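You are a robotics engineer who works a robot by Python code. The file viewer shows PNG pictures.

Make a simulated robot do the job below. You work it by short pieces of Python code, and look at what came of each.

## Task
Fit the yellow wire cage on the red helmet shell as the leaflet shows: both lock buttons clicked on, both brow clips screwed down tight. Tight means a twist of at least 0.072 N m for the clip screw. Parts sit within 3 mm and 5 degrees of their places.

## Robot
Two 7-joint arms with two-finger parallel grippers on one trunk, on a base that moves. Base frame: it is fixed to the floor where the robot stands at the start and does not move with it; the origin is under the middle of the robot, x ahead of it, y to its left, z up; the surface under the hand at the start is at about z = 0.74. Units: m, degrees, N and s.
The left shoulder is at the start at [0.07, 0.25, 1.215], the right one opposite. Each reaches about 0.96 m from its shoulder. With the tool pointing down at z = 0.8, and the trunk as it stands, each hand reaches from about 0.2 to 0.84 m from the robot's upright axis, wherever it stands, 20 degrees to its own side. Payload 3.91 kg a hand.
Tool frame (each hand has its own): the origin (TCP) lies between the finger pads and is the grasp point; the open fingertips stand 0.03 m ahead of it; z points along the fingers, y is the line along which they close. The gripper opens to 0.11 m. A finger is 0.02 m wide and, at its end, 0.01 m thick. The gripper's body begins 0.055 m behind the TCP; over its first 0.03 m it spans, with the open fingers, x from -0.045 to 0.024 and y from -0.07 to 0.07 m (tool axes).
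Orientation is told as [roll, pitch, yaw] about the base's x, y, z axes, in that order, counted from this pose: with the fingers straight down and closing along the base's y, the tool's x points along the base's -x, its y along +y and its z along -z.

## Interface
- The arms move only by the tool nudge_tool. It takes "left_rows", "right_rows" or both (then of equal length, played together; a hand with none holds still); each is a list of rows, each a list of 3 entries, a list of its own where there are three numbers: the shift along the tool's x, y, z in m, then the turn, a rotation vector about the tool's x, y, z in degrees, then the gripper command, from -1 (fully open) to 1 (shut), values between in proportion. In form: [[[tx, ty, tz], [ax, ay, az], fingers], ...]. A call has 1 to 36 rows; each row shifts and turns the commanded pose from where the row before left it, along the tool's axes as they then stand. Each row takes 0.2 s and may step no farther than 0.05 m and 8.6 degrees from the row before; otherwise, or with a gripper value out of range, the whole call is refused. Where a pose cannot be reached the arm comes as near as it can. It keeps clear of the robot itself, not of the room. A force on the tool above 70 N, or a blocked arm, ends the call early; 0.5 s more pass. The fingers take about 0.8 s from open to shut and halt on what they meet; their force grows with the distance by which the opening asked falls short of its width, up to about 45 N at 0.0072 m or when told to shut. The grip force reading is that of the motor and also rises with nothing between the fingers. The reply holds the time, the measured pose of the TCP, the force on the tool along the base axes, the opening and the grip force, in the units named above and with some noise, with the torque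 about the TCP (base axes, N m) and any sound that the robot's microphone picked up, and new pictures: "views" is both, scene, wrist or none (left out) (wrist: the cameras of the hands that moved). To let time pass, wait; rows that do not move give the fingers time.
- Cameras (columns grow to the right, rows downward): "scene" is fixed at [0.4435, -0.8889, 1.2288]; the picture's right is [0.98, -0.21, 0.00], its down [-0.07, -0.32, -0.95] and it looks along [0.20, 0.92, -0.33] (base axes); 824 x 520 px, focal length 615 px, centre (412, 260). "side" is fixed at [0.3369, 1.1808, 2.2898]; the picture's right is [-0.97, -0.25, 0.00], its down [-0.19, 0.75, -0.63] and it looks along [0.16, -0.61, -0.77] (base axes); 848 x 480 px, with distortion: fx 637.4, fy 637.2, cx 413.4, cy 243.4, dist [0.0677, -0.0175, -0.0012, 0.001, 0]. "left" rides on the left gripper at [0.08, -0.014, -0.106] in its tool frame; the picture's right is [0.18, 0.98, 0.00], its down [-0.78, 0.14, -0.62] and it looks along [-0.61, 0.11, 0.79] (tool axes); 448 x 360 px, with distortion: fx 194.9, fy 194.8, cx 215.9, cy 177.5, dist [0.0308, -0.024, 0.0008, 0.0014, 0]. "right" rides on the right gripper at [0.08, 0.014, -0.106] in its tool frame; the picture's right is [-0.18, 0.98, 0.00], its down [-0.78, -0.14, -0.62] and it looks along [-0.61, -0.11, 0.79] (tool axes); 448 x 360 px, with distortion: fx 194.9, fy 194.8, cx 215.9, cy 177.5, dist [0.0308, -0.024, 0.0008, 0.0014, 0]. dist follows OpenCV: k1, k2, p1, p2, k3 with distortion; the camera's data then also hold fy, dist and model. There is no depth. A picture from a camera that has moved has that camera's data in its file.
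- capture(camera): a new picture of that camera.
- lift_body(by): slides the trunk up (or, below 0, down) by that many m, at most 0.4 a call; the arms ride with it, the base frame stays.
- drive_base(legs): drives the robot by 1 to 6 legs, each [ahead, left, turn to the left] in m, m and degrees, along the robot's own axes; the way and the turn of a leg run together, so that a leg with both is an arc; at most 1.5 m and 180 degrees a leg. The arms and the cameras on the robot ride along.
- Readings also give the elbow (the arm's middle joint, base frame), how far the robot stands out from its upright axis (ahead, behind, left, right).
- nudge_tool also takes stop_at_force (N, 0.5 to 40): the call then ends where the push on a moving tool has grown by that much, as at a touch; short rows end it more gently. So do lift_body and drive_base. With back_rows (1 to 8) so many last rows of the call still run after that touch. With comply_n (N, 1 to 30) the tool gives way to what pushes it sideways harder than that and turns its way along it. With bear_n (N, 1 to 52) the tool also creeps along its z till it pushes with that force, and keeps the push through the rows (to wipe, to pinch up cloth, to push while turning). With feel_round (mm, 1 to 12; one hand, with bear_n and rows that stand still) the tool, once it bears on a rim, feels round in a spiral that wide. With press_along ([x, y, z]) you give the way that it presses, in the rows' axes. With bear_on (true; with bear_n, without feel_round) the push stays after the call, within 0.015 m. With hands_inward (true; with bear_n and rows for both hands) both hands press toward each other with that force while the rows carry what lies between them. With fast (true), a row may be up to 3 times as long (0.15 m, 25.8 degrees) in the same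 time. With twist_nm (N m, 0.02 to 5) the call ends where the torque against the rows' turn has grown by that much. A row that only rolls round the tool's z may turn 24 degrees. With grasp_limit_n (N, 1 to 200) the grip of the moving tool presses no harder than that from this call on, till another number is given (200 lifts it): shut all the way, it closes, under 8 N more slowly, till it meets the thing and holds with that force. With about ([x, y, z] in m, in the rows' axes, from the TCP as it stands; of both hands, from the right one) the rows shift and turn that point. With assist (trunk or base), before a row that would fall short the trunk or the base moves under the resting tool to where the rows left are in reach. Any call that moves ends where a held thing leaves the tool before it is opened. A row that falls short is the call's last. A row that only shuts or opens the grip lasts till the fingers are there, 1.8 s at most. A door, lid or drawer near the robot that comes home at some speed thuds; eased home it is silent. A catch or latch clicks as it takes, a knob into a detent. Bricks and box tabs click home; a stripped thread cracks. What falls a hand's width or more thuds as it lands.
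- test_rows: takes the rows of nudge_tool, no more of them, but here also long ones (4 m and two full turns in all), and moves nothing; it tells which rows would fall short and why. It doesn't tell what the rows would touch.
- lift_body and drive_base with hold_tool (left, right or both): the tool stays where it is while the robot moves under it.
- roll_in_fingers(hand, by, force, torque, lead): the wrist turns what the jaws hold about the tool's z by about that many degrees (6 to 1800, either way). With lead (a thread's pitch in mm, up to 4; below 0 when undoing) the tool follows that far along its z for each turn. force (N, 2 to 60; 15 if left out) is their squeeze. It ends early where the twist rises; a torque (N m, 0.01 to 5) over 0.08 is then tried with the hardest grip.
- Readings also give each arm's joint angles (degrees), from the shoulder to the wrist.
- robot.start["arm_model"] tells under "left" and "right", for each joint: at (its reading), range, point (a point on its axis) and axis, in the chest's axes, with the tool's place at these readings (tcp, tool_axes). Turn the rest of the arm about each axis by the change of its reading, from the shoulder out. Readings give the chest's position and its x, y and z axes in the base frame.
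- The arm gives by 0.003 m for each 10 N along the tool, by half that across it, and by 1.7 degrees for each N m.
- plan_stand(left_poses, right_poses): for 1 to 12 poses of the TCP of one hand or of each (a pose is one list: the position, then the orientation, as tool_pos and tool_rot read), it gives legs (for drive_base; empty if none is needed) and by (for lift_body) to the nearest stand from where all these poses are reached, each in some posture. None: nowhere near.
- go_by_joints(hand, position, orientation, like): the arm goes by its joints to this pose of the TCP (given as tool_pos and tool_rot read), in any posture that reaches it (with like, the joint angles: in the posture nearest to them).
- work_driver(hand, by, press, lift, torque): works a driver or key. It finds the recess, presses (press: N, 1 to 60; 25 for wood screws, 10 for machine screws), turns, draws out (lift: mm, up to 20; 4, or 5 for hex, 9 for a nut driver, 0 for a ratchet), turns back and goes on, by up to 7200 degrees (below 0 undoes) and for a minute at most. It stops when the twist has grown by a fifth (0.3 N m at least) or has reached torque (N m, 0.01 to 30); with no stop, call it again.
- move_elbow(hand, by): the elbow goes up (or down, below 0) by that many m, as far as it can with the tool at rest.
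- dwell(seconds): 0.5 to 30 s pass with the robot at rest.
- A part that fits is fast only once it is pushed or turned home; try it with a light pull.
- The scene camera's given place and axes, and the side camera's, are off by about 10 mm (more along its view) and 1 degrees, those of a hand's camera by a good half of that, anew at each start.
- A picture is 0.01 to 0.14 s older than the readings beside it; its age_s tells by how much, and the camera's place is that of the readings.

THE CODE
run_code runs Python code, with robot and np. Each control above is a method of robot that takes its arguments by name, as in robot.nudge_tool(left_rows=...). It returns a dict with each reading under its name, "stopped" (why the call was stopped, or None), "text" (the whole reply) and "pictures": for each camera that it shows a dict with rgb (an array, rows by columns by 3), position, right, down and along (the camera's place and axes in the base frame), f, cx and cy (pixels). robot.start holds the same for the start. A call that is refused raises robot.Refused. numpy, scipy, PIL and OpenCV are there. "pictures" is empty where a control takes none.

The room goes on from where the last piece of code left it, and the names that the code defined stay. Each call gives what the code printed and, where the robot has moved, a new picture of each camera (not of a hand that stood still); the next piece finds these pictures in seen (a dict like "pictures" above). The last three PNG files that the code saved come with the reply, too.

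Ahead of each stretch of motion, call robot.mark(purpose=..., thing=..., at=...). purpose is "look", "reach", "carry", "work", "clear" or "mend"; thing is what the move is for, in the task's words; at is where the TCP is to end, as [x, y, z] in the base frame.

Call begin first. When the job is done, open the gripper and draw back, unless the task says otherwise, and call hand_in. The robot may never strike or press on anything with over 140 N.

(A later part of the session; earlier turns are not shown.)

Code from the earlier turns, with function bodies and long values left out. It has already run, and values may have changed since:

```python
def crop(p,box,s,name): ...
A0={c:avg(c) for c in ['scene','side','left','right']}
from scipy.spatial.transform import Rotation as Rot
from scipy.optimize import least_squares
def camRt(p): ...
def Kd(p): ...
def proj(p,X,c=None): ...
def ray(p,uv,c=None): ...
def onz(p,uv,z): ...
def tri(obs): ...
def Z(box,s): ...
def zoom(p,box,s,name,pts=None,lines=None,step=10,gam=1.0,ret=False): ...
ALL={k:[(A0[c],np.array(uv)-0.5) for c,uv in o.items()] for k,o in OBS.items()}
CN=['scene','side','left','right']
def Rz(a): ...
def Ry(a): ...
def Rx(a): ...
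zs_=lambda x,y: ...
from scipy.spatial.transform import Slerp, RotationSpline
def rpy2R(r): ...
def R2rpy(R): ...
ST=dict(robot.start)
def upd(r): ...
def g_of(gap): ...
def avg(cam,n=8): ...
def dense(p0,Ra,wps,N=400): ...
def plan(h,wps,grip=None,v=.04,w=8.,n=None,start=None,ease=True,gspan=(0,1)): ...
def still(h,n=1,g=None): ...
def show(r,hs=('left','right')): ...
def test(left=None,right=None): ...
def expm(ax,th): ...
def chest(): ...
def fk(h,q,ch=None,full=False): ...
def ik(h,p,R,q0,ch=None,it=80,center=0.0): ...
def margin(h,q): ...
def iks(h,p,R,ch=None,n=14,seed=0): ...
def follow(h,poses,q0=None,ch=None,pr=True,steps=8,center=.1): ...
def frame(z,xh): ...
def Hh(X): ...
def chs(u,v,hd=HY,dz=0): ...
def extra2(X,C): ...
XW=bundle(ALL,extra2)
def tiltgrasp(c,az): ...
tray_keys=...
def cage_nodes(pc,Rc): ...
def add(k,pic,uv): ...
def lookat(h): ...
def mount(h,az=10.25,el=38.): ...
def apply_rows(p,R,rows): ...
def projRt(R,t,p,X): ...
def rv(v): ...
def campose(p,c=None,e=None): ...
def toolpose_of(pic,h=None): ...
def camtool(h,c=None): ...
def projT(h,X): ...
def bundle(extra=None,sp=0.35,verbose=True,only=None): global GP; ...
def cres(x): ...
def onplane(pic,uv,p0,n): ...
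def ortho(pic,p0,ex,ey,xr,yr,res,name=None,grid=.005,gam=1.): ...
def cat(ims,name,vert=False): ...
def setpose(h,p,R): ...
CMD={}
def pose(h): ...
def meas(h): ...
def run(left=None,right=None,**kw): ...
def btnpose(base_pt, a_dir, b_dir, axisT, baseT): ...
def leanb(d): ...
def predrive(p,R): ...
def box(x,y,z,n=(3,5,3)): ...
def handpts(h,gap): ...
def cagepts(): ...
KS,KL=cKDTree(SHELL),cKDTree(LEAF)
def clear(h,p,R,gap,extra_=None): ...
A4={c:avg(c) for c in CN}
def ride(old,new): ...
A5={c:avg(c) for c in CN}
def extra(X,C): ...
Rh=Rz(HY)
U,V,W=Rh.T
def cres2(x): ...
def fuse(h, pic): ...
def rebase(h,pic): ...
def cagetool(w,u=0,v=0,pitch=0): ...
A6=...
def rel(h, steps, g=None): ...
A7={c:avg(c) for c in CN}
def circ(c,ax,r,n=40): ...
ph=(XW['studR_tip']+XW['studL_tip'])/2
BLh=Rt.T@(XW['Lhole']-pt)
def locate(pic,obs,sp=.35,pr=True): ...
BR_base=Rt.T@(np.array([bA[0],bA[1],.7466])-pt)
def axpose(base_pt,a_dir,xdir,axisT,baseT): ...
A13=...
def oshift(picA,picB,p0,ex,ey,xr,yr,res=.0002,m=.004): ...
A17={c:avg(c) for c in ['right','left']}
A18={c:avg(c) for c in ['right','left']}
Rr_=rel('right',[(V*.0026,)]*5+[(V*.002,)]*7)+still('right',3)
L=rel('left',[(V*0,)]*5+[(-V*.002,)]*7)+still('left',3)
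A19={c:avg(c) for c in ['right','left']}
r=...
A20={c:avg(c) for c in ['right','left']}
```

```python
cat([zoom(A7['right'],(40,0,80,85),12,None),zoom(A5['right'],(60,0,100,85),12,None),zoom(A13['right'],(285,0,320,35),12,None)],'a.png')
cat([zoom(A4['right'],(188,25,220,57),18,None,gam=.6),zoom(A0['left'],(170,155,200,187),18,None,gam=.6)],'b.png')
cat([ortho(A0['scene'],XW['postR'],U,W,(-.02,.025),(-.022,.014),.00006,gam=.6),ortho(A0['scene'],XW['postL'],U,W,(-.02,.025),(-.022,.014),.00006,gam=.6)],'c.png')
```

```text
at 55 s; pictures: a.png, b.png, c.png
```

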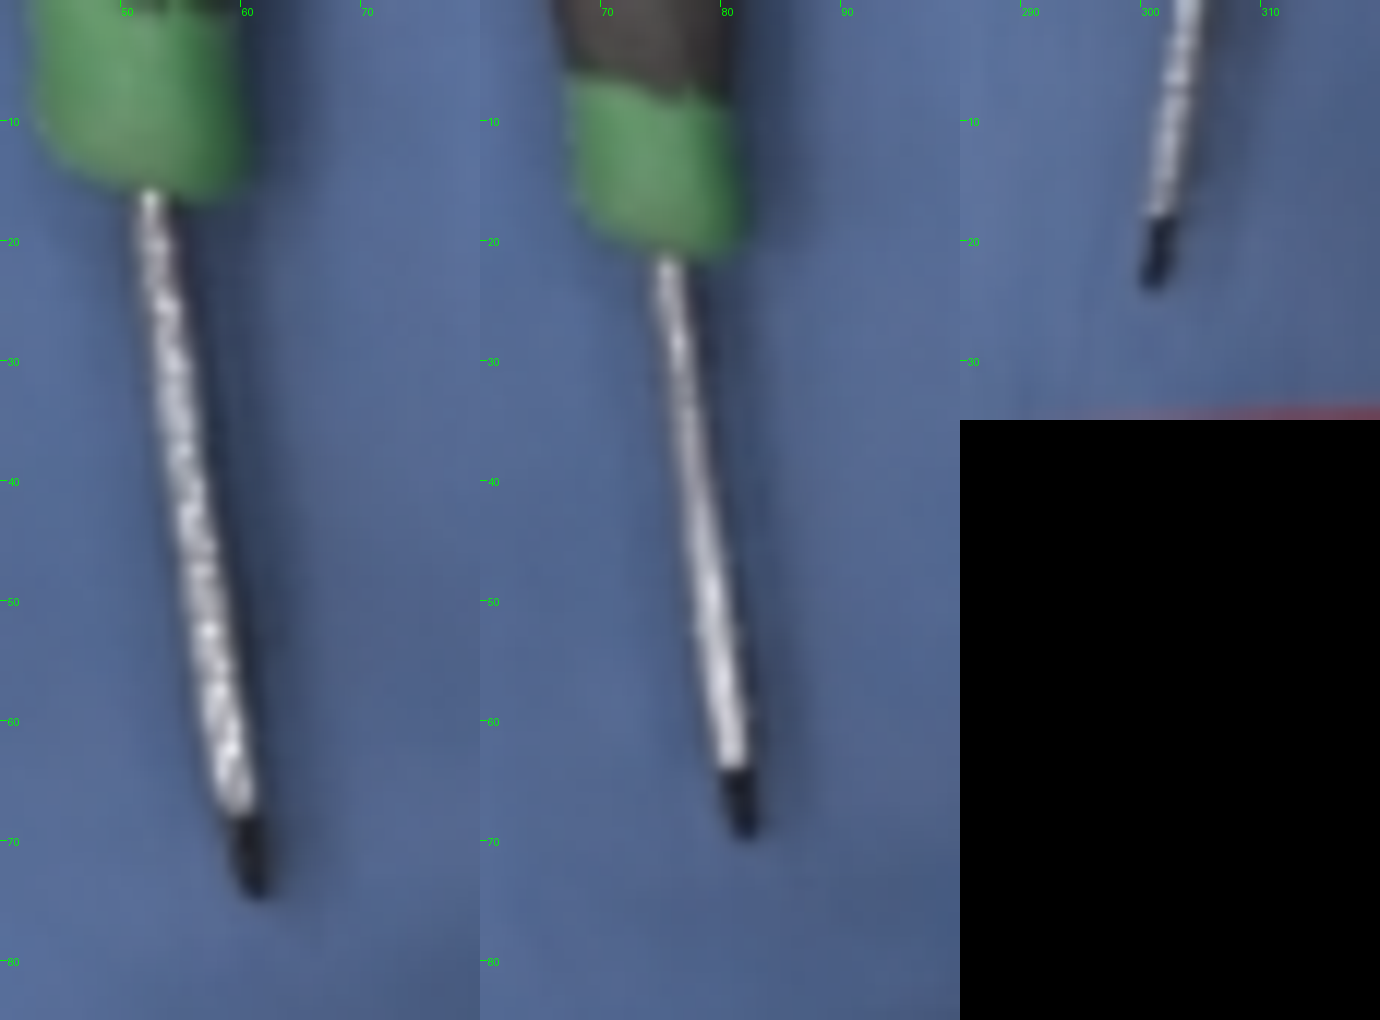

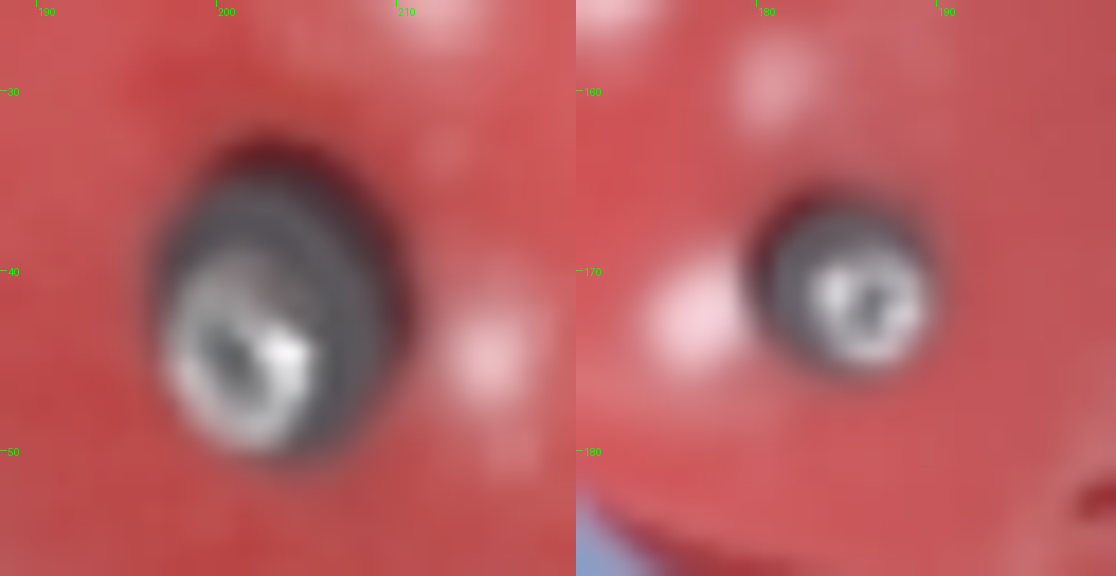

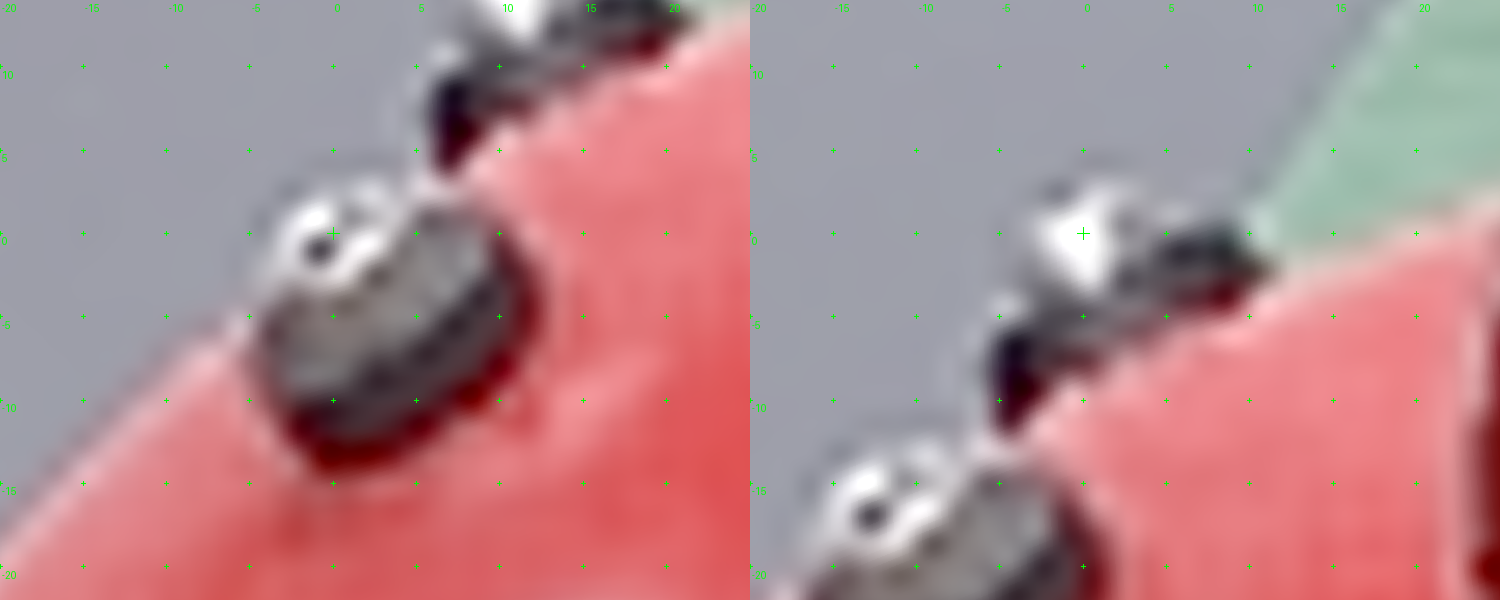

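```python
from scipy import ndimage as ndi
def redness(pic):
    f=pic['rgb'].astype(np.float32)+1; return (f[...,0]-f[...,1])/(f[...,0]+f[...,1])
def quad(x):
    c=np.array([x[0],0,x[1]]); R=Ry(x[5]); return c,R,np.array(x[2:5])
def contour_pts(pic,x,n=240):
    c,R,r=quad(x); _,t=campose(pic); o=(R.T@(Hh(t)-c))/r; d=np.linalg.norm(o)
    C=circ(o/d**2,o,np.sqrt(1-1/d**2),n); return c+(C*r)@R.T
xq=np.array([-.078,-.065,.116,.110,.130,0.])
PICS=[A0['scene'],A0['side'],A0['left'],A0['right'],A4['left'],A5['left'],A4['right'],A6['left'],A5['right']]
for it in range(3):
    RAYS=[];vis=[]
    for pic in PICS:
        Xh=contour_pts(pic,xq); uv=proj(pic,ph+Xh@Rh.T); tg=np.gradient(uv,axis=0); nr=np.stack([tg[:,1],-tg[:,0]],1); nr/=np.linalg.norm(nr,axis=1)[:,None]
        cen=uv.mean(0); nr*=np.sign(((uv-cen)*nr).sum(1))[:,None]
        f=pic['rgb'].astype(np.float32); rd=redness(pic); got=[]
        for X,u_,n_ in zip(Xh,uv,nr):
            if not (X[0]<-.105 and X[2]>-.07): continue
            s_=np.arange(-6,6.01,.25); q=u_+np.outer(s_,n_)
            if q.min()<1 or q[:,0].max()>rd.shape[1]-2 or q[:,1].max()>rd.shape[0]-2: continue
            pr_=ndi.map_coordinates(rd,[q[:,1],q[:,0]],order=1); gq=ndi.map_coordinates(f[...,1],[q[:,1],q[:,0]],order=1)
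            if pr_[:6].min()<.3 or pr_[-8:].max()>.08 or gq[-8:].min()<70 or np.ptp(gq[-8:])>15: continue
            i=np.where(pr_>.5*(pr_[-4:].mean()+.3))[0][-1]; e=q[i]+n_*.12
            t,v_=ray(pic,e); RAYS.append((Hh(t),Rh.T@v_)); got.append(e+.5)
        vis.append(got)
    O=np.array([r_[0] for r_ in RAYS]); D=np.array([r_[1] for r_ in RAYS])
    def qres(x):
        c,R,r=quad(x); o=((O-c)@R)/r; d=(D@R)/r; d/=np.linalg.norm(d,axis=1)[:,None]
        return np.concatenate([(np.linalg.norm(o-d*(o*d).sum(1)[:,None],axis=1)-1)*.12/.0006,[(x[5])/20]])
    s3=least_squares(qres,xq,loss='soft_l1',x_scale=[.01]*5+[5]); xq=s3.x; print(xq,len(O),[len(g) for g in vis],s3.fun.std())
c,R,r=quad(xq)
def shellnormal(X):
    P=X.copy()
    for _ in range(30):
        y=R.T@(P-c)/r; n=R@(y/r); n/=np.linalg.norm(n)
        lo_=least_squares(lambda t:[np.linalg.norm(R.T@(X-n*t[0]-c)/r)-1],[.01]).x[0]; P=X-n*lo_
    return n,lo_
for k in ('postL','postR'): print(k,Hh(XW[k]),shellnormal(Hh(XW[k])))
cat([zoom(A0['scene'],(375,170,465,290),7,None,pts=vis[0]),zoom(A4['right'],(150,0,320,100),4,None,pts=vis[6])],'a.png')
```

```text
[46740.3339    -0.0525 46740.5298    56.6561    60.7757    -0.    ] 254 [45, 25, 25, 0, 13, 53, 53, 31, 9] 1.554847882659941e-05
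[151943.8376     -0.0704 151944.0342    105.0111    127.838       0.    ] 33 [0, 1, 6, 0, 0, 0, 13, 11, 2] 2.3910686464830657e-06
[178878.1256     -0.0114 178878.3185    115.4254    116.3464     -0.    ] 29 [0, 1, 2, 0, 0, 12, 14, 0, 0] 2.1783947800238104e-06
postL [-0.1313  0.0328  0.0522] (array([-0.6047,  0.2466,  0.7573]), np.float64(0.01))
postR [-0.1313 -0.0334  0.0523] (array([-0.6037, -0.2501,  0.7569]), np.float64(0.01))
at 55 s; pictures: a.png
```

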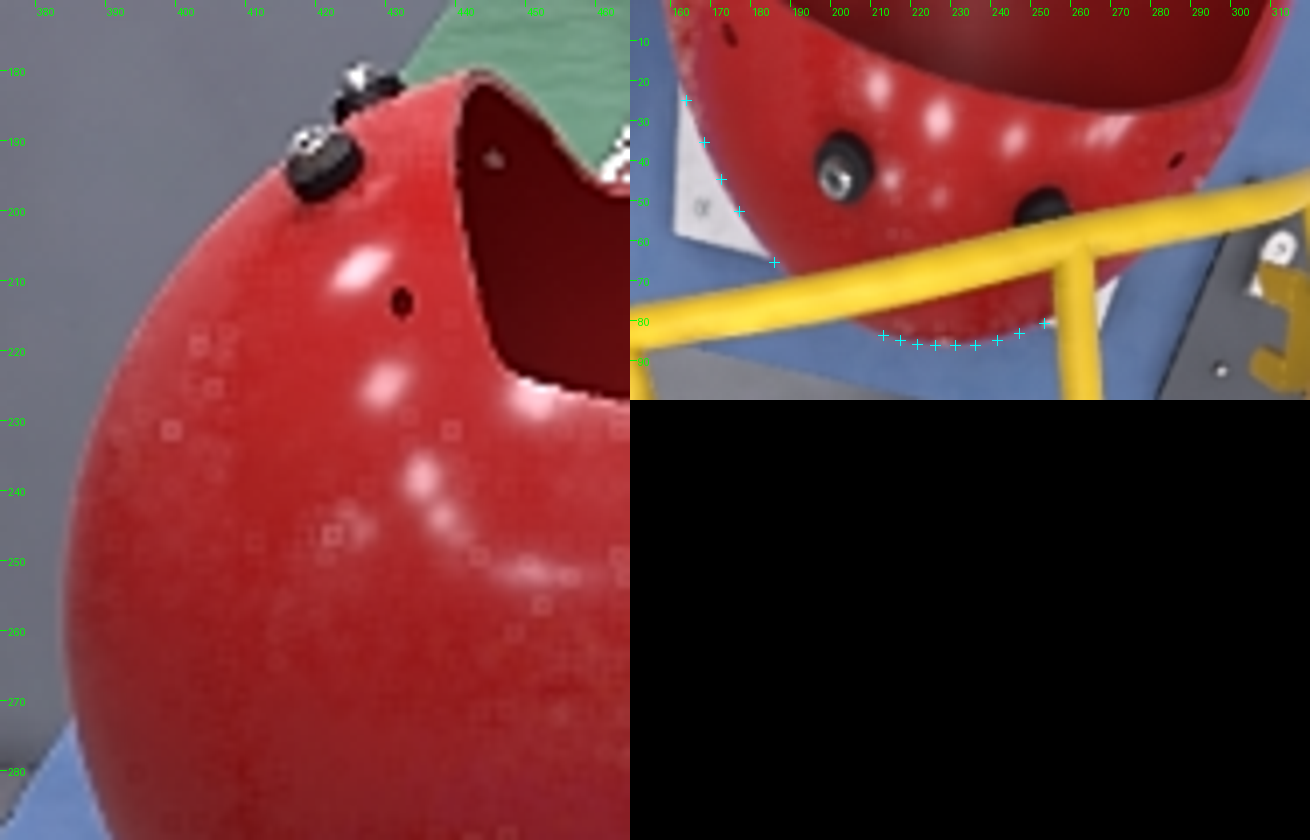

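```python
xq=np.array([-.078,-.065,.116,.110,.130,0.])
for it in range(3):
    RAYS=[];vis=[]
    for pic in PICS:
        Xh=contour_pts(pic,xq); uv=proj(pic,ph+Xh@Rh.T); tg=np.gradient(uv,axis=0); nr=np.stack([tg[:,1],-tg[:,0]],1); nr/=np.linalg.norm(nr,axis=1)[:,None]
        cen=uv.mean(0); nr*=np.sign(((uv-cen)*nr).sum(1))[:,None]
        f=pic['rgb'].astype(np.float32); rd=redness(pic); got=[]
        for X,u_,n_ in zip(Xh,uv,nr):
            if not (X[0]<-.10 and X[2]>-.07): continue
            s_=np.arange(-6,6.01,.25); q=u_+np.outer(s_,n_)
            if q.min()<1 or q[:,0].max()>rd.shape[1]-2 or q[:,1].max()>rd.shape[0]-2: continue
            pr_=ndi.map_coordinates(rd,[q[:,1],q[:,0]],order=1); gq=ndi.map_coordinates(f[...,1],[q[:,1],q[:,0]],order=1); rq=ndi.map_coordinates(f[...,0],[q[:,1],q[:,0]],order=1)
            if pr_[:6].min()<.3 or pr_[-8:].max()>.08 or gq[-8:].min()<70 or np.ptp(gq[-8:])>15 or rq.min()<60: continue
            dd_=rq-gq; i=np.where(dd_>.5*(dd_[-4:].mean()+np.median(dd_[:14])*.8))[0][-1]; e=q[i]+n_*.12
            t,v_=ray(pic,e); RAYS.append((Hh(t),Rh.T@v_)); got.append(e+.5)
        vis.append(got)
    O=np.array([r_[0] for r_ in RAYS]); D=np.array([r_[1] for r_ in RAYS])
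    def qres(x):
        c,R,r=quad(x); o=((O-c)@R)/r; d=(D@R)/r; d/=np.linalg.norm(d,axis=1)[:,None]; y=o-d*(o*d).sum(1)[:,None]; ny=np.linalg.norm(y,axis=1)
        return np.concatenate([(ny-1)/np.linalg.norm(y/ny[:,None]/r,axis=1)/.0006,[(x[5])/10]])
    s3=least_squares(qres,xq,loss='soft_l1',x_scale=[.01]*5+[5]); xq=s3.x; print(xq,len(O),[len(g) for g in vis],s3.fun.std())
c,R,r=quad(xq)
for k in ('postL','postR'): print(k,Hh(XW[k]),shellnormal(Hh(XW[k])))
NL=shellnormal(Hh(XW['postL']))[0]; NR=NL*[1,-1,1]
def postlines(pic,top,n):
    return [proj(pic,circ(top-n*d_,n,r_))+.5 for d_,r_ in ((0,.0045),(.0042,.0085),(.009,.009))]
cat([zoom(A0['scene'],(408,172,440,204),18,None,lines=postlines(A0['scene'],XW['postL'],Rh@NL)+postlines(A0['scene'],XW['postR'],Rh@NR),gam=.6),zoom(A4['right'],(188,25,220,57),18,None,gam=.6,lines=postlines(A4['right'],XW['postL'],Rh@NL))],'a.png')
```

```text
[-0.0677 -0.0674  0.1255  0.1125  0.1341  4.5227] 256 [44, 25, 30, 0, 9, 53, 56, 31, 8] 1.2726744195179671
[-0.0643 -0.0692  0.129   0.1136  0.1364  0.2209] 225 [39, 22, 25, 0, 8, 45, 52, 29, 5] 1.2154732621159183
[-0.064  -0.0697  0.1293  0.1136  0.137  -0.2608] 225 [39, 22, 21, 0, 9, 48, 51, 29, 6] 1.2412838734336704
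postL [-0.1313  0.0328  0.0522] (array([-0.4981,  0.309 ,  0.8102]), np.float64(0.009295328099079247))
postR [-0.1313 -0.0334  0.0523] (array([-0.4974, -0.313 ,  0.8091]), np.float64(0.009553907157640536))
at 55 s; pictures: a.png
```

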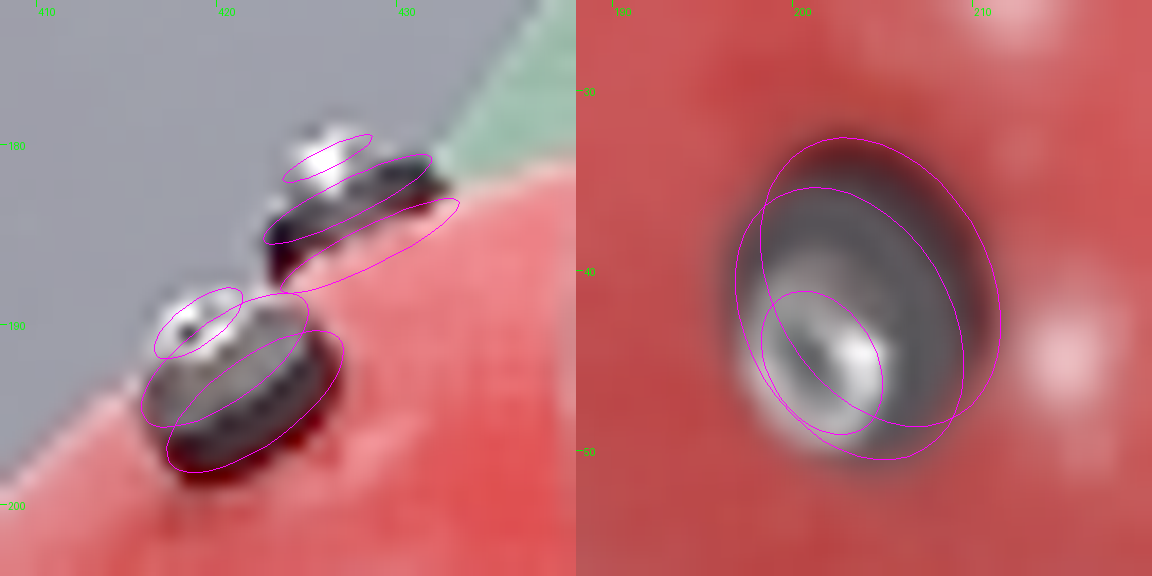

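```python
NL=np.array([-.498,.311,.8095]); NL/=np.linalg.norm(NL); NR=NL*[1,-1,1]
def tongue(n):
    t=np.array([1.,0,0])-n*n[0]; return t/np.linalg.norm(t)
print(tongue(NL))
Rcp=frame(-W,U)
def clippick(k): h_=XW[k]; return h_-U*.018+W*(.03-.0052),Rcp
CLT=np.array([.018,0,.03-.0052]) # clip hole (top face) in tool frame
def clipplace(top,n,h):
    R=frame(-Rh@n,-Rh@tongue(n)); return top+Rh@n*h-R@CLT,R
pA,_=clippick('clipA_hole'); pB,_=clippick('clipB_hole')
q_=follow('right',[(CMD['right'][0]-V*.03,CMD['right'][1]),(pB+W*.04,Rcp),(pB,Rcp)])[-1][0]
for k,n in (('postR',NR),('postL',NL)):
    p_,R_=clipplace(XW[k],n,.003); print(k,R2rpy(R_))
    for sg in (1,-1):
        mid=(ph+Rh@[-.19,-.16,.07],Rz(sg*90)@Rcp)
        print(' sg',sg); follow('right',[(pB+W*.05,Rcp),mid,(p_+Rh@n*.03,R_),(p_,R_)],q_)
```

```text
[0.8672 0.1786 0.4649]
   [ 0.721 -0.176  0.959] [-90.   0. 157.] [ 47.  38. -59.  79. -30.  58.  -6.] worst 0.0 margin 57 elbow [ 0.28 -0.39  1.  ]
   [ 0.567 -0.159  0.823] [  0.   0. 157.] [  74.   40. -102.  111. -111.   74.   75.] worst 0.0 margin 33 elbow [ 0.33 -0.43  1.12]
   [ 0.567 -0.159  0.783] [  0.   0. 157.] [  67.   39.  -99.  108. -115.   74.   73.] worst 0.0 margin 36 elbow [ 0.33 -0.42  1.08]
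postR [ 23.8949 -27.7018 -34.7385]
 sg 1
   [ 0.567 -0.159  0.833] [  0.   0. 157.] [  71.   40.  -97.  112. -111.   78.   74.] worst 0.0 margin 32 elbow [ 0.32 -0.43  1.11]
   [ 0.551 -0.087  1.03 ] [   0.    0. -113.] [ 97.  35. -96. 124. -87.  85.  -2.] worst 0.0 margin 20 elbow [ 0.37 -0.41  1.25]
   [ 0.635 -0.008  1.068] [ 24. -28. -35.] [ 103.   26. -101.  127. -120.   67.  -65.] worst 0.0 margin 17 elbow [ 0.41 -0.37  1.29]
   [ 0.652 -0.005  1.043] [ 24. -28. -35.] [  96.   25.  -99.  124. -124.   69.  -68.] worst 0.0 margin 20 elbow [ 0.43 -0.37  1.25]
 sg -1
   [ 0.567 -0.159  0.833] [  0.   0. 157.] [  71.   40.  -97.  112. -111.   78.   74.] worst 0.0 margin 32 elbow [ 0.32 -0.43  1.11]
   [ 0.551 -0.087  1.03 ] [ 0.  0. 67.] [ 125.   25. -127.  124.  -72.   57.  172.] worst 0.0002 margin 0 elbow [ 0.37 -0.35  1.42]
   [ 0.635 -0.008  1.068] [ 24. -28. -35.] [ 121.   20. -119.  127.   62.  -50.  126.] worst 0.0778 margin 17 elbow [ 0.41 -0.32  1.41]
   [ 0.652 -0.005  1.043] [ 24. -28. -35.] [ 92.  26. -94. 124.  55. -73. 110.] worst 0.0001 margin 20 elbow [ 0.42 -0.37  1.22]
postL [-23.8949 -27.7018 -11.4636]
 sg 1
   [ 0.567 -0.159  0.833] [  0.   0. 157.] [  71.   40.  -97.  112. -111.   78.   74.] worst 0.0 margin 32 elbow [ 0.32 -0.43  1.11]
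   [ 0.551 -0.087  1.03 ] [   0.    0. -113.] [ 97.  35. -96. 124. -87.  85.  -2.] worst 0.0 margin 20 elbow [ 0.37 -0.41  1.25]
   [0.677 0.092 1.068] [-24. -28. -11.] [ 115.  -11. -109.   99.  -93.   90.  -80.] worst 0.0 margin 12 elbow [ 0.51 -0.14  1.37]
   [0.687 0.077 1.043] [-24. -28. -11.] [ 112.  -10. -111.   98.  -97.   89.  -81.] worst 0.0 margin 13 elbow [ 0.52 -0.15  1.35]
 sg -1
   [ 0.567 -0.159  0.833] [  0.   0. 157.] [  71.   40.  -97.  112. -111.   78.   74.] worst 0.0 margin 32 elbow [ 0.32 -0.43  1.11]
   [ 0.551 -0.087  1.03 ] [ 0.  0. 67.] [ 125.   25. -127.  124.  -72.   57.  172.] worst 0.0002 margin 0 elbow [ 0.37 -0.35  1.42]
   [0.677 0.092 1.068] [-24. -28. -11.] [ 160.  -23. -147.  124.   35.   -6.  172.] worst 0.2282 margin 0 elbow [0.35 0.01 1.55]
   [0.687 0.077 1.043] [-24. -28. -11.] [ 155.  -23. -147.  124.   36.  -12.  172.] worst 0.2274 margin 0 elbow [0.37 0.   1.54]
at 55 s; pictures: none, as the robot has not moved
```

```python
pl,Rl=CMD['left']; pr_,Rr=CMD['right']
pLw=pl+V*.075+W*.10
robot.mark(purpose='clear',thing='lock buttons',at=(pr_-V*.025).tolist())
r=run(still('left',2,g_of(.036)),rel('right',[(V*.0012,),(V*0,)],g_of(.036)))
pr_,Rr=CMD['right']
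preB=pB+W*.025
sl=Slerp([0,1],Rot.from_matrix([Rr,Rcp]))
wr=[(pr_-V*.03,Rr),(ph+Rh@[-.09,-.225,-.05],sl(.6).as_matrix()),(preB+W*.025,Rcp),(preB,Rcp)]
Rr_=plan('right',wr,g_of(.026),gspan=(.4,.9)); n=len(Rr_)
L=plan('left',[(pl+V*.022+W*.006,Rl),(pLw,Rl)],n=7)+still('left',n-7)
for i in range(1,n+1,2):
    PR=clear('right',*apply_rows(pr_,Rr,Rr_[:i]),.036); PL=clear('left',*apply_rows(pl,Rl,L[:i]),.036); print(np.round([KS.query(PR)[0].min(),PR[:,2].min(),KL.query(PL)[0].min()],3),end=' ')
r=robot.test_rows(left_rows=L,right_rows=Rr_); print(r['text'])
if 'every row' in r['text']:
    robot.mark(purpose='reach',thing='brow clip',at=preB.tolist())
    r=run(L,Rr_)
    A21={c:avg(c) for c in CN}
    zoom(A21['right'],(110,20,400,230),5,'a.png',pts=proj(A21['right'],np.array([XW[k] for k in tray_keys]))+.5)
    zoom(A21['left'],(110,40,330,220),6,'b.png',gam=.7)
    zoom(A21['scene'],(400,130,560,280),8,'c.png')
```

```text
t 56.7 stopped: None
  left [0.8479, 0.1084, 0.9739] [-24.2, -32.1, -99.4] F [0.8, -0.5, 0.2] T [-0.05, -0.01, 0.02] gap 0.0355 gf 0.1 q [61.0, 39.4, -55.8, 79.5, -75.5, 93.9, 133.4]
  right [0.7334, -0.1491, 0.9596] [-89.8, 0.1, 156.8] F [0.2, 0.6, 0.0] T [0.01, -0.03, -0.03] gap 0.0361 gf 0.1 q [47.6, 35.8, -60.1, 80.7, -30.7, 54.0, -4.8]
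  | left joints allow a turn about the tool's z of: [300.0, -40.0]
  | right joints allow a turn about the tool's z of: [230.0, -180.0]
   left meas-cmd mm [-0.7  1.7 -1.4] deg [-0.39  0.07  0.2 ]
   right meas-cmd mm [ 0.4 -1.8  0.7] deg [ 0.08  0.18 -0.2 ]
[0.03  0.889 0.02 ] [0.049 0.898 0.014] [0.06  0.905 0.029] [0.064 0.886 0.057] [0.073 0.867 0.057] [0.075 0.842 0.057] [0.049 0.812 0.057] [0.045 0.778 0.057] every row is in reach
t 60.1 stopped: None
  left [0.8765, 0.1777, 1.0745] [-24.2, -32.1, -99.5] F [-0.7, 0.4, -0.2] T [0.0, 0.0, 0.0] gap 0.0355 gf 0.0 q [68.4, 45.5, -52.4, 78.6, -69.2, 103.9, 133.8]
  right [0.5658, -0.1591, 0.8097] [-0.1, 0.0, 156.7] F [-0.1, 0.3, -0.3] T [-0.01, 0.03, 0.02] gap 0.0262 gf 0.1 q [76.4, 38.5, -107.6, 110.8, -110.3, 70.0, 76.8]
  | left joints allow a turn about the tool's z of: [300.0, -40.0]
  | right joints allow a turn about the tool's z of: [100.0, -250.0]
   left meas-cmd mm [-1.5  2.  -0.8] deg [-0.39  0.07  0.1 ]
   right meas-cmd mm [-0.8  0.1  1.2] deg [ 0.09 -0.04 -0.2 ]
at 60 s; pictures: scene, right, left, side, a.png, b.png, c.png
```

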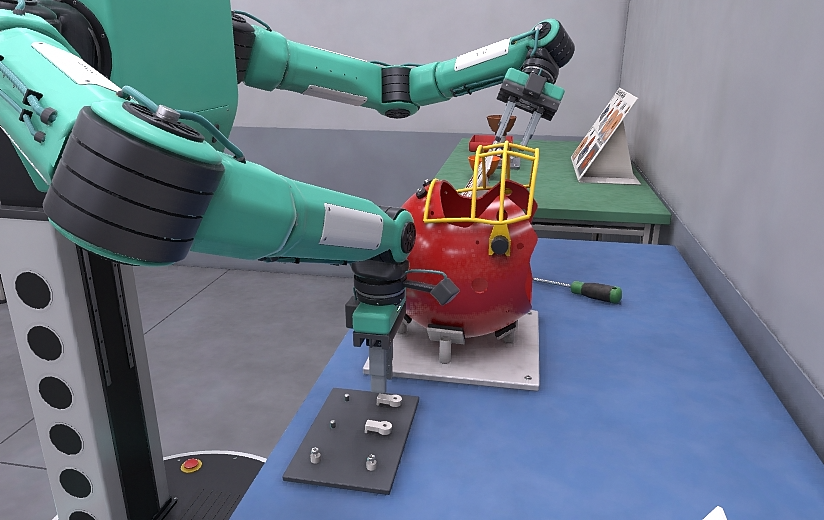

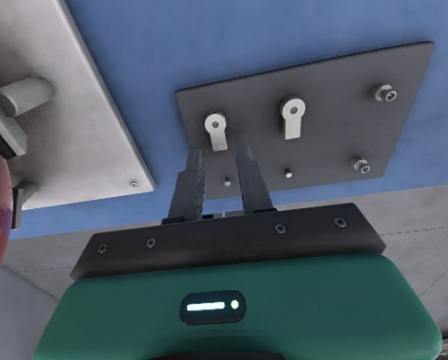

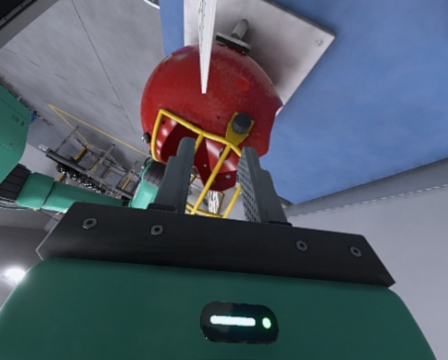

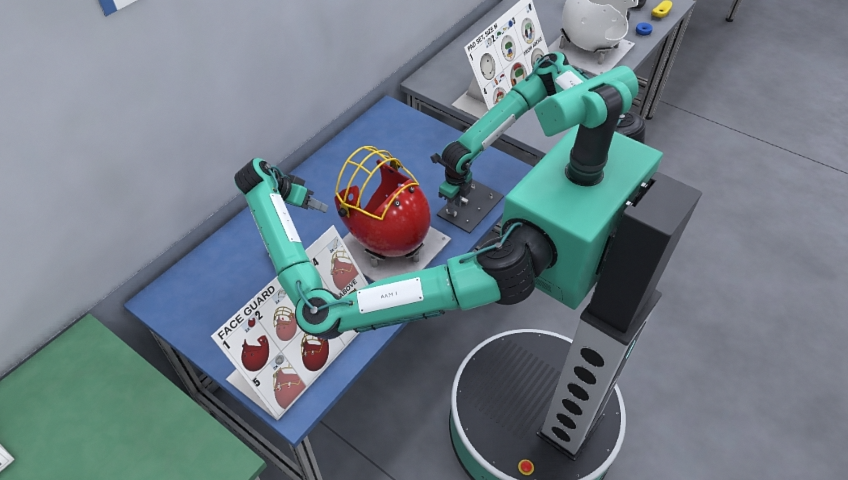

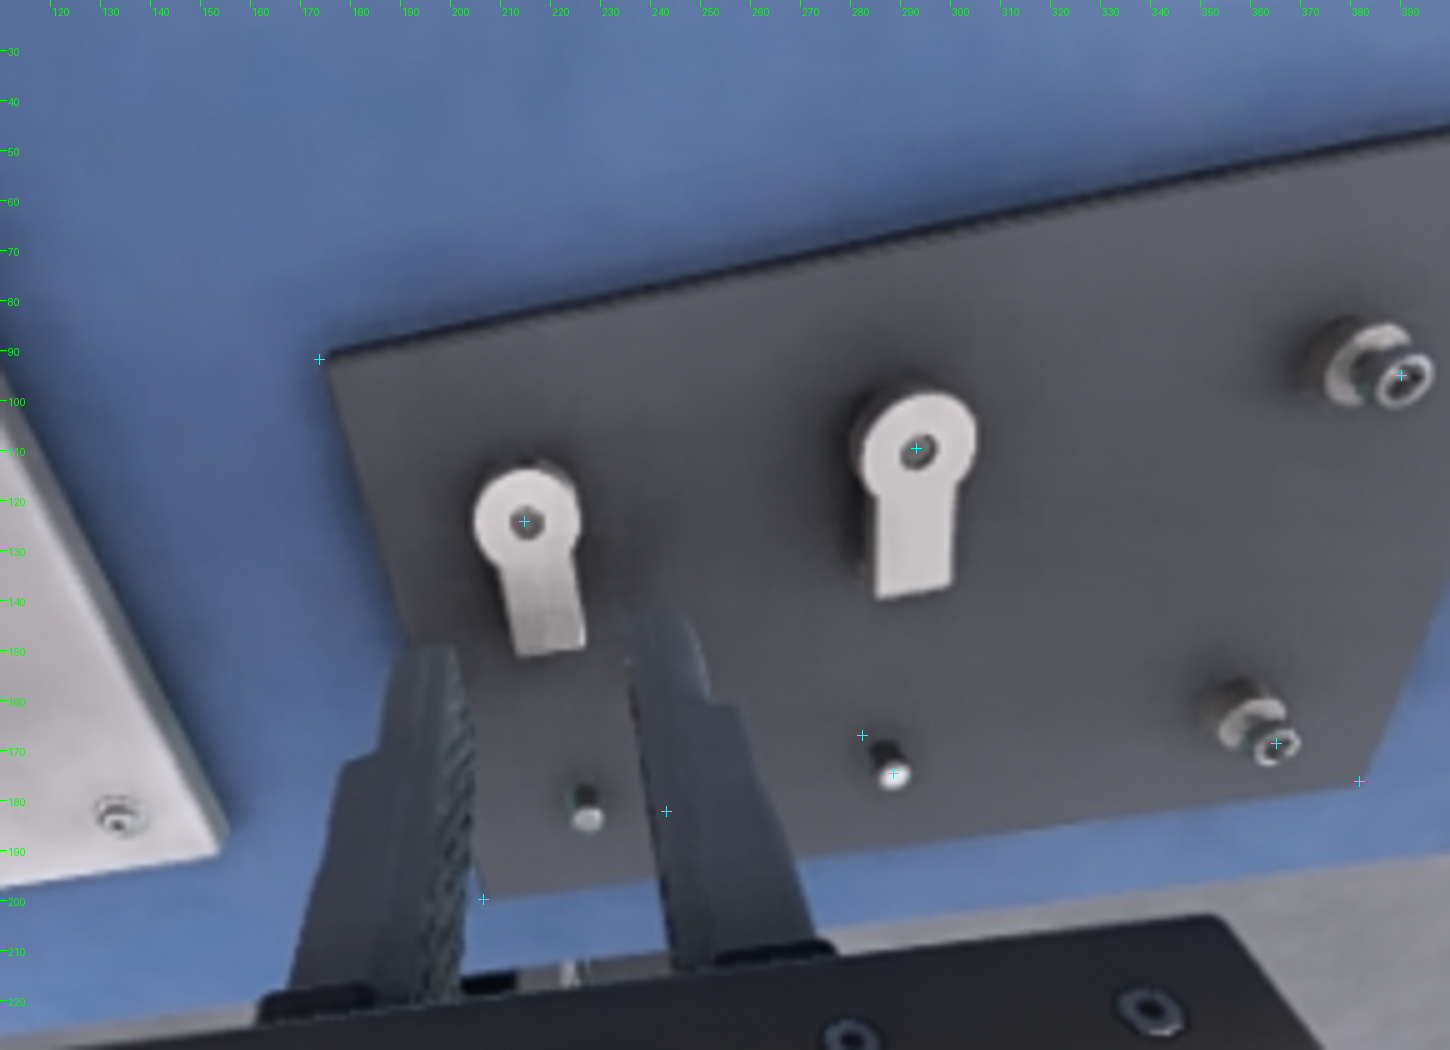

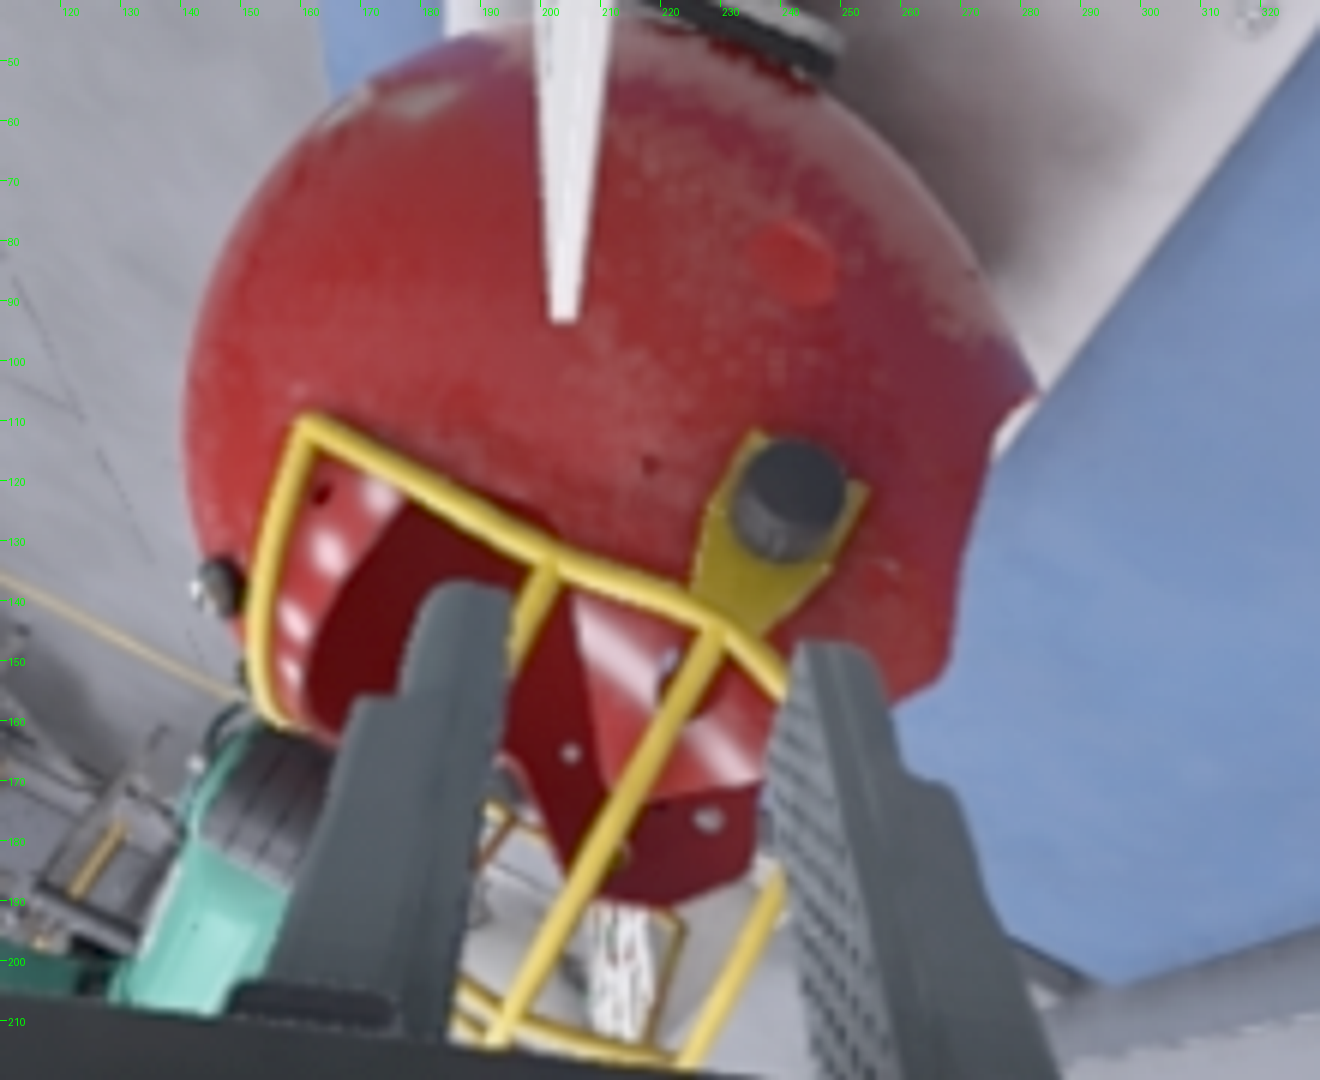

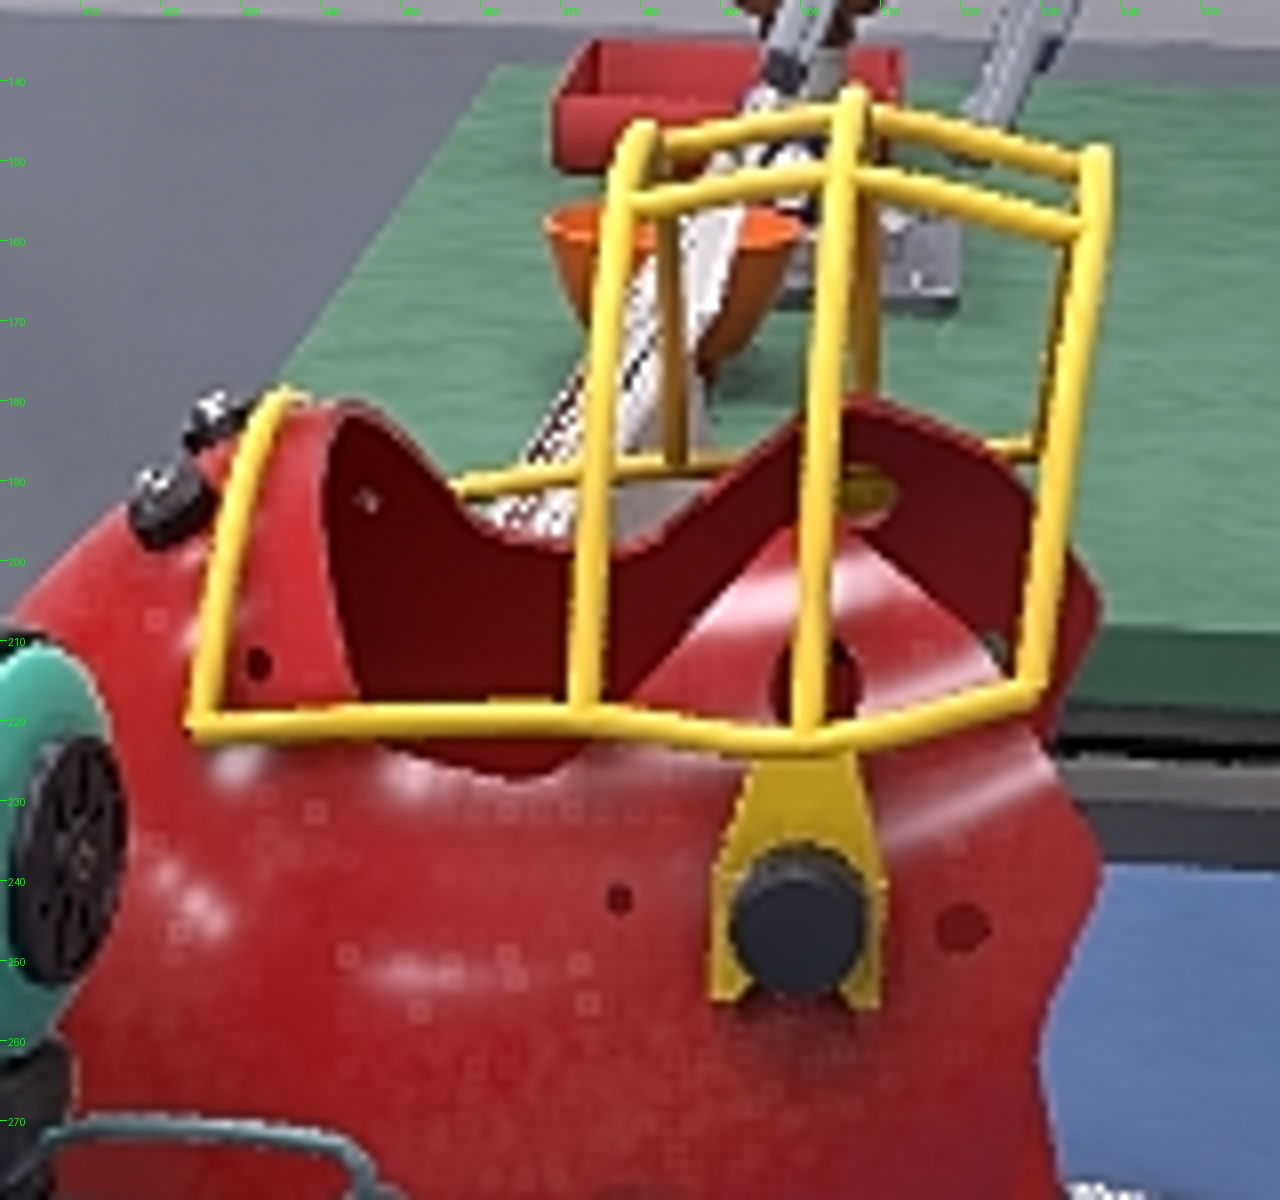

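```python
a=Z((110,20),5)
ob=dict(tray_far_right=(323,361),tray_near_left=(1358,786),tray_far_left=(486,901),clipA_hole=(919,451),clipB_hole=(527,523),pinA=(894,776),pinB=(588,818),screwA=(1276,747),screwB=(1404,381),pscrew_nl=(119,817),plate_nl=(216,855))
for k,uv in ob.items(): add(k,A21['right'],a(*uv))
bundle(extra,only=['clip','screwA','screwB'],verbose=False)
for k in ('clipA_hole','clipB_hole','screwA','screwB'): print(k,XW[k],np.abs(np.concatenate([proj(o[0],XW[k])-o[1] for o in ALL[k]])).max())
pt,Rt=toolpose_of(A21['right']); print(pt,R2rpy(Rt),CMD['right'][0],R2rpy(CMD['right'][1]))
def blend(h,pt,Rt,f=.6):
    p_,R_=CMD[h]; CMD[h]=(p_+(pt-p_)*f,rv(Rot.from_matrix(Rt@R_.T).as_rotvec()*f)@R_)
blend('right',pt,Rt)
pB,_=clippick('clipB_hole')
robot.mark(purpose='reach',thing='brow clip',at=pB.tolist())
r=run(None,plan('right',[(pB,Rcp)],n=3,grip=g_of(.022)))
A22={c:avg(c) for c in ['right','scene']}
def track(picA,picB,keys,win=9,srch=6):
    # carry known points from picA into picB by warping their horizontal patch
    out=[]
    for k in keys:
        X=XW[k]; uvB=proj(picB,X)
        if not(8<uvB[0]<440 and 8<uvB[1]<205): continue
        sh_,sc=oshift(picA,picB,X,U,V,(-.006,.006),(-.006,.006),.0001,.003)
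        if sc>.8: out.append((k,proj(picB,X+U*sh_[0]+V*sh_[1])+.5))
    return out
ob=track(A21['right'],A22['right'],['tray_far_right','clipA_hole','clipB_hole','pinA','screwA','screwB','tray_near_right','pscrew_nl']); print([k for k,_ in ob])
pt,Rt=locate(A22['right'],ob); print('hole in tool',Rt.T@(XW['clipB_hole']-pt),R2rpy(Rt))
zoom(A22['right'],(160,100,280,200),10,'a.png',pts=proj(A22['right'],np.array([XW['clipB_hole']]))+.5)
zoom(A22['scene'],(355,370,425,420),16,'b.png')
```

```text
clipA_hole [ 0.5579 -0.2258  0.7588] 0.23483439466969003
clipB_hole [ 0.5831 -0.1662  0.7588] 0.5886558002524822
screwA [ 0.4657 -0.2629  0.7628] 0.35368419235629744
screwB [ 0.53   -0.2901  0.7627] 0.8340757872756228
[ 0.5656 -0.1586  0.8085] [ -0.092   -0.0541 156.7644] [ 0.5666 -0.1592  0.8085] [  0.       0.     156.8989]
t 61.5 stopped: None
  right [0.5674, -0.1594, 0.7851] [-0.1, -0.4, 157.3] F [0.2, -0.2, -0.5] T [0.01, -0.01, 0.01] gap 0.0224 gf 0.2 q [74.1, 37.6, -108.3, 108.3, -112.1, 68.3, 75.8]
  | right joints allow a turn about the tool's z of: [100.0, -250.0]
   right meas-cmd mm [ 0.9 -0.3  1.5] deg [0.25 0.33 0.4 ]
['tray_far_right', 'clipA_hole', 'clipB_hole', 'pinA', 'screwA', 'screwB']
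e [-0.01  0.01  0.03] [-1.2 -0.8 -0.4] res [ 0.2  0.3  0.1 -0.1 -0.  -0.1 -0.2  0.  -0.1 -0.1  0.1 -0. ]
hole in tool [0.0185 0.0001 0.0246] [ -0.0644  -0.1826 157.1844]
at 61 s; pictures: scene, right, side, a.png, b.png
```

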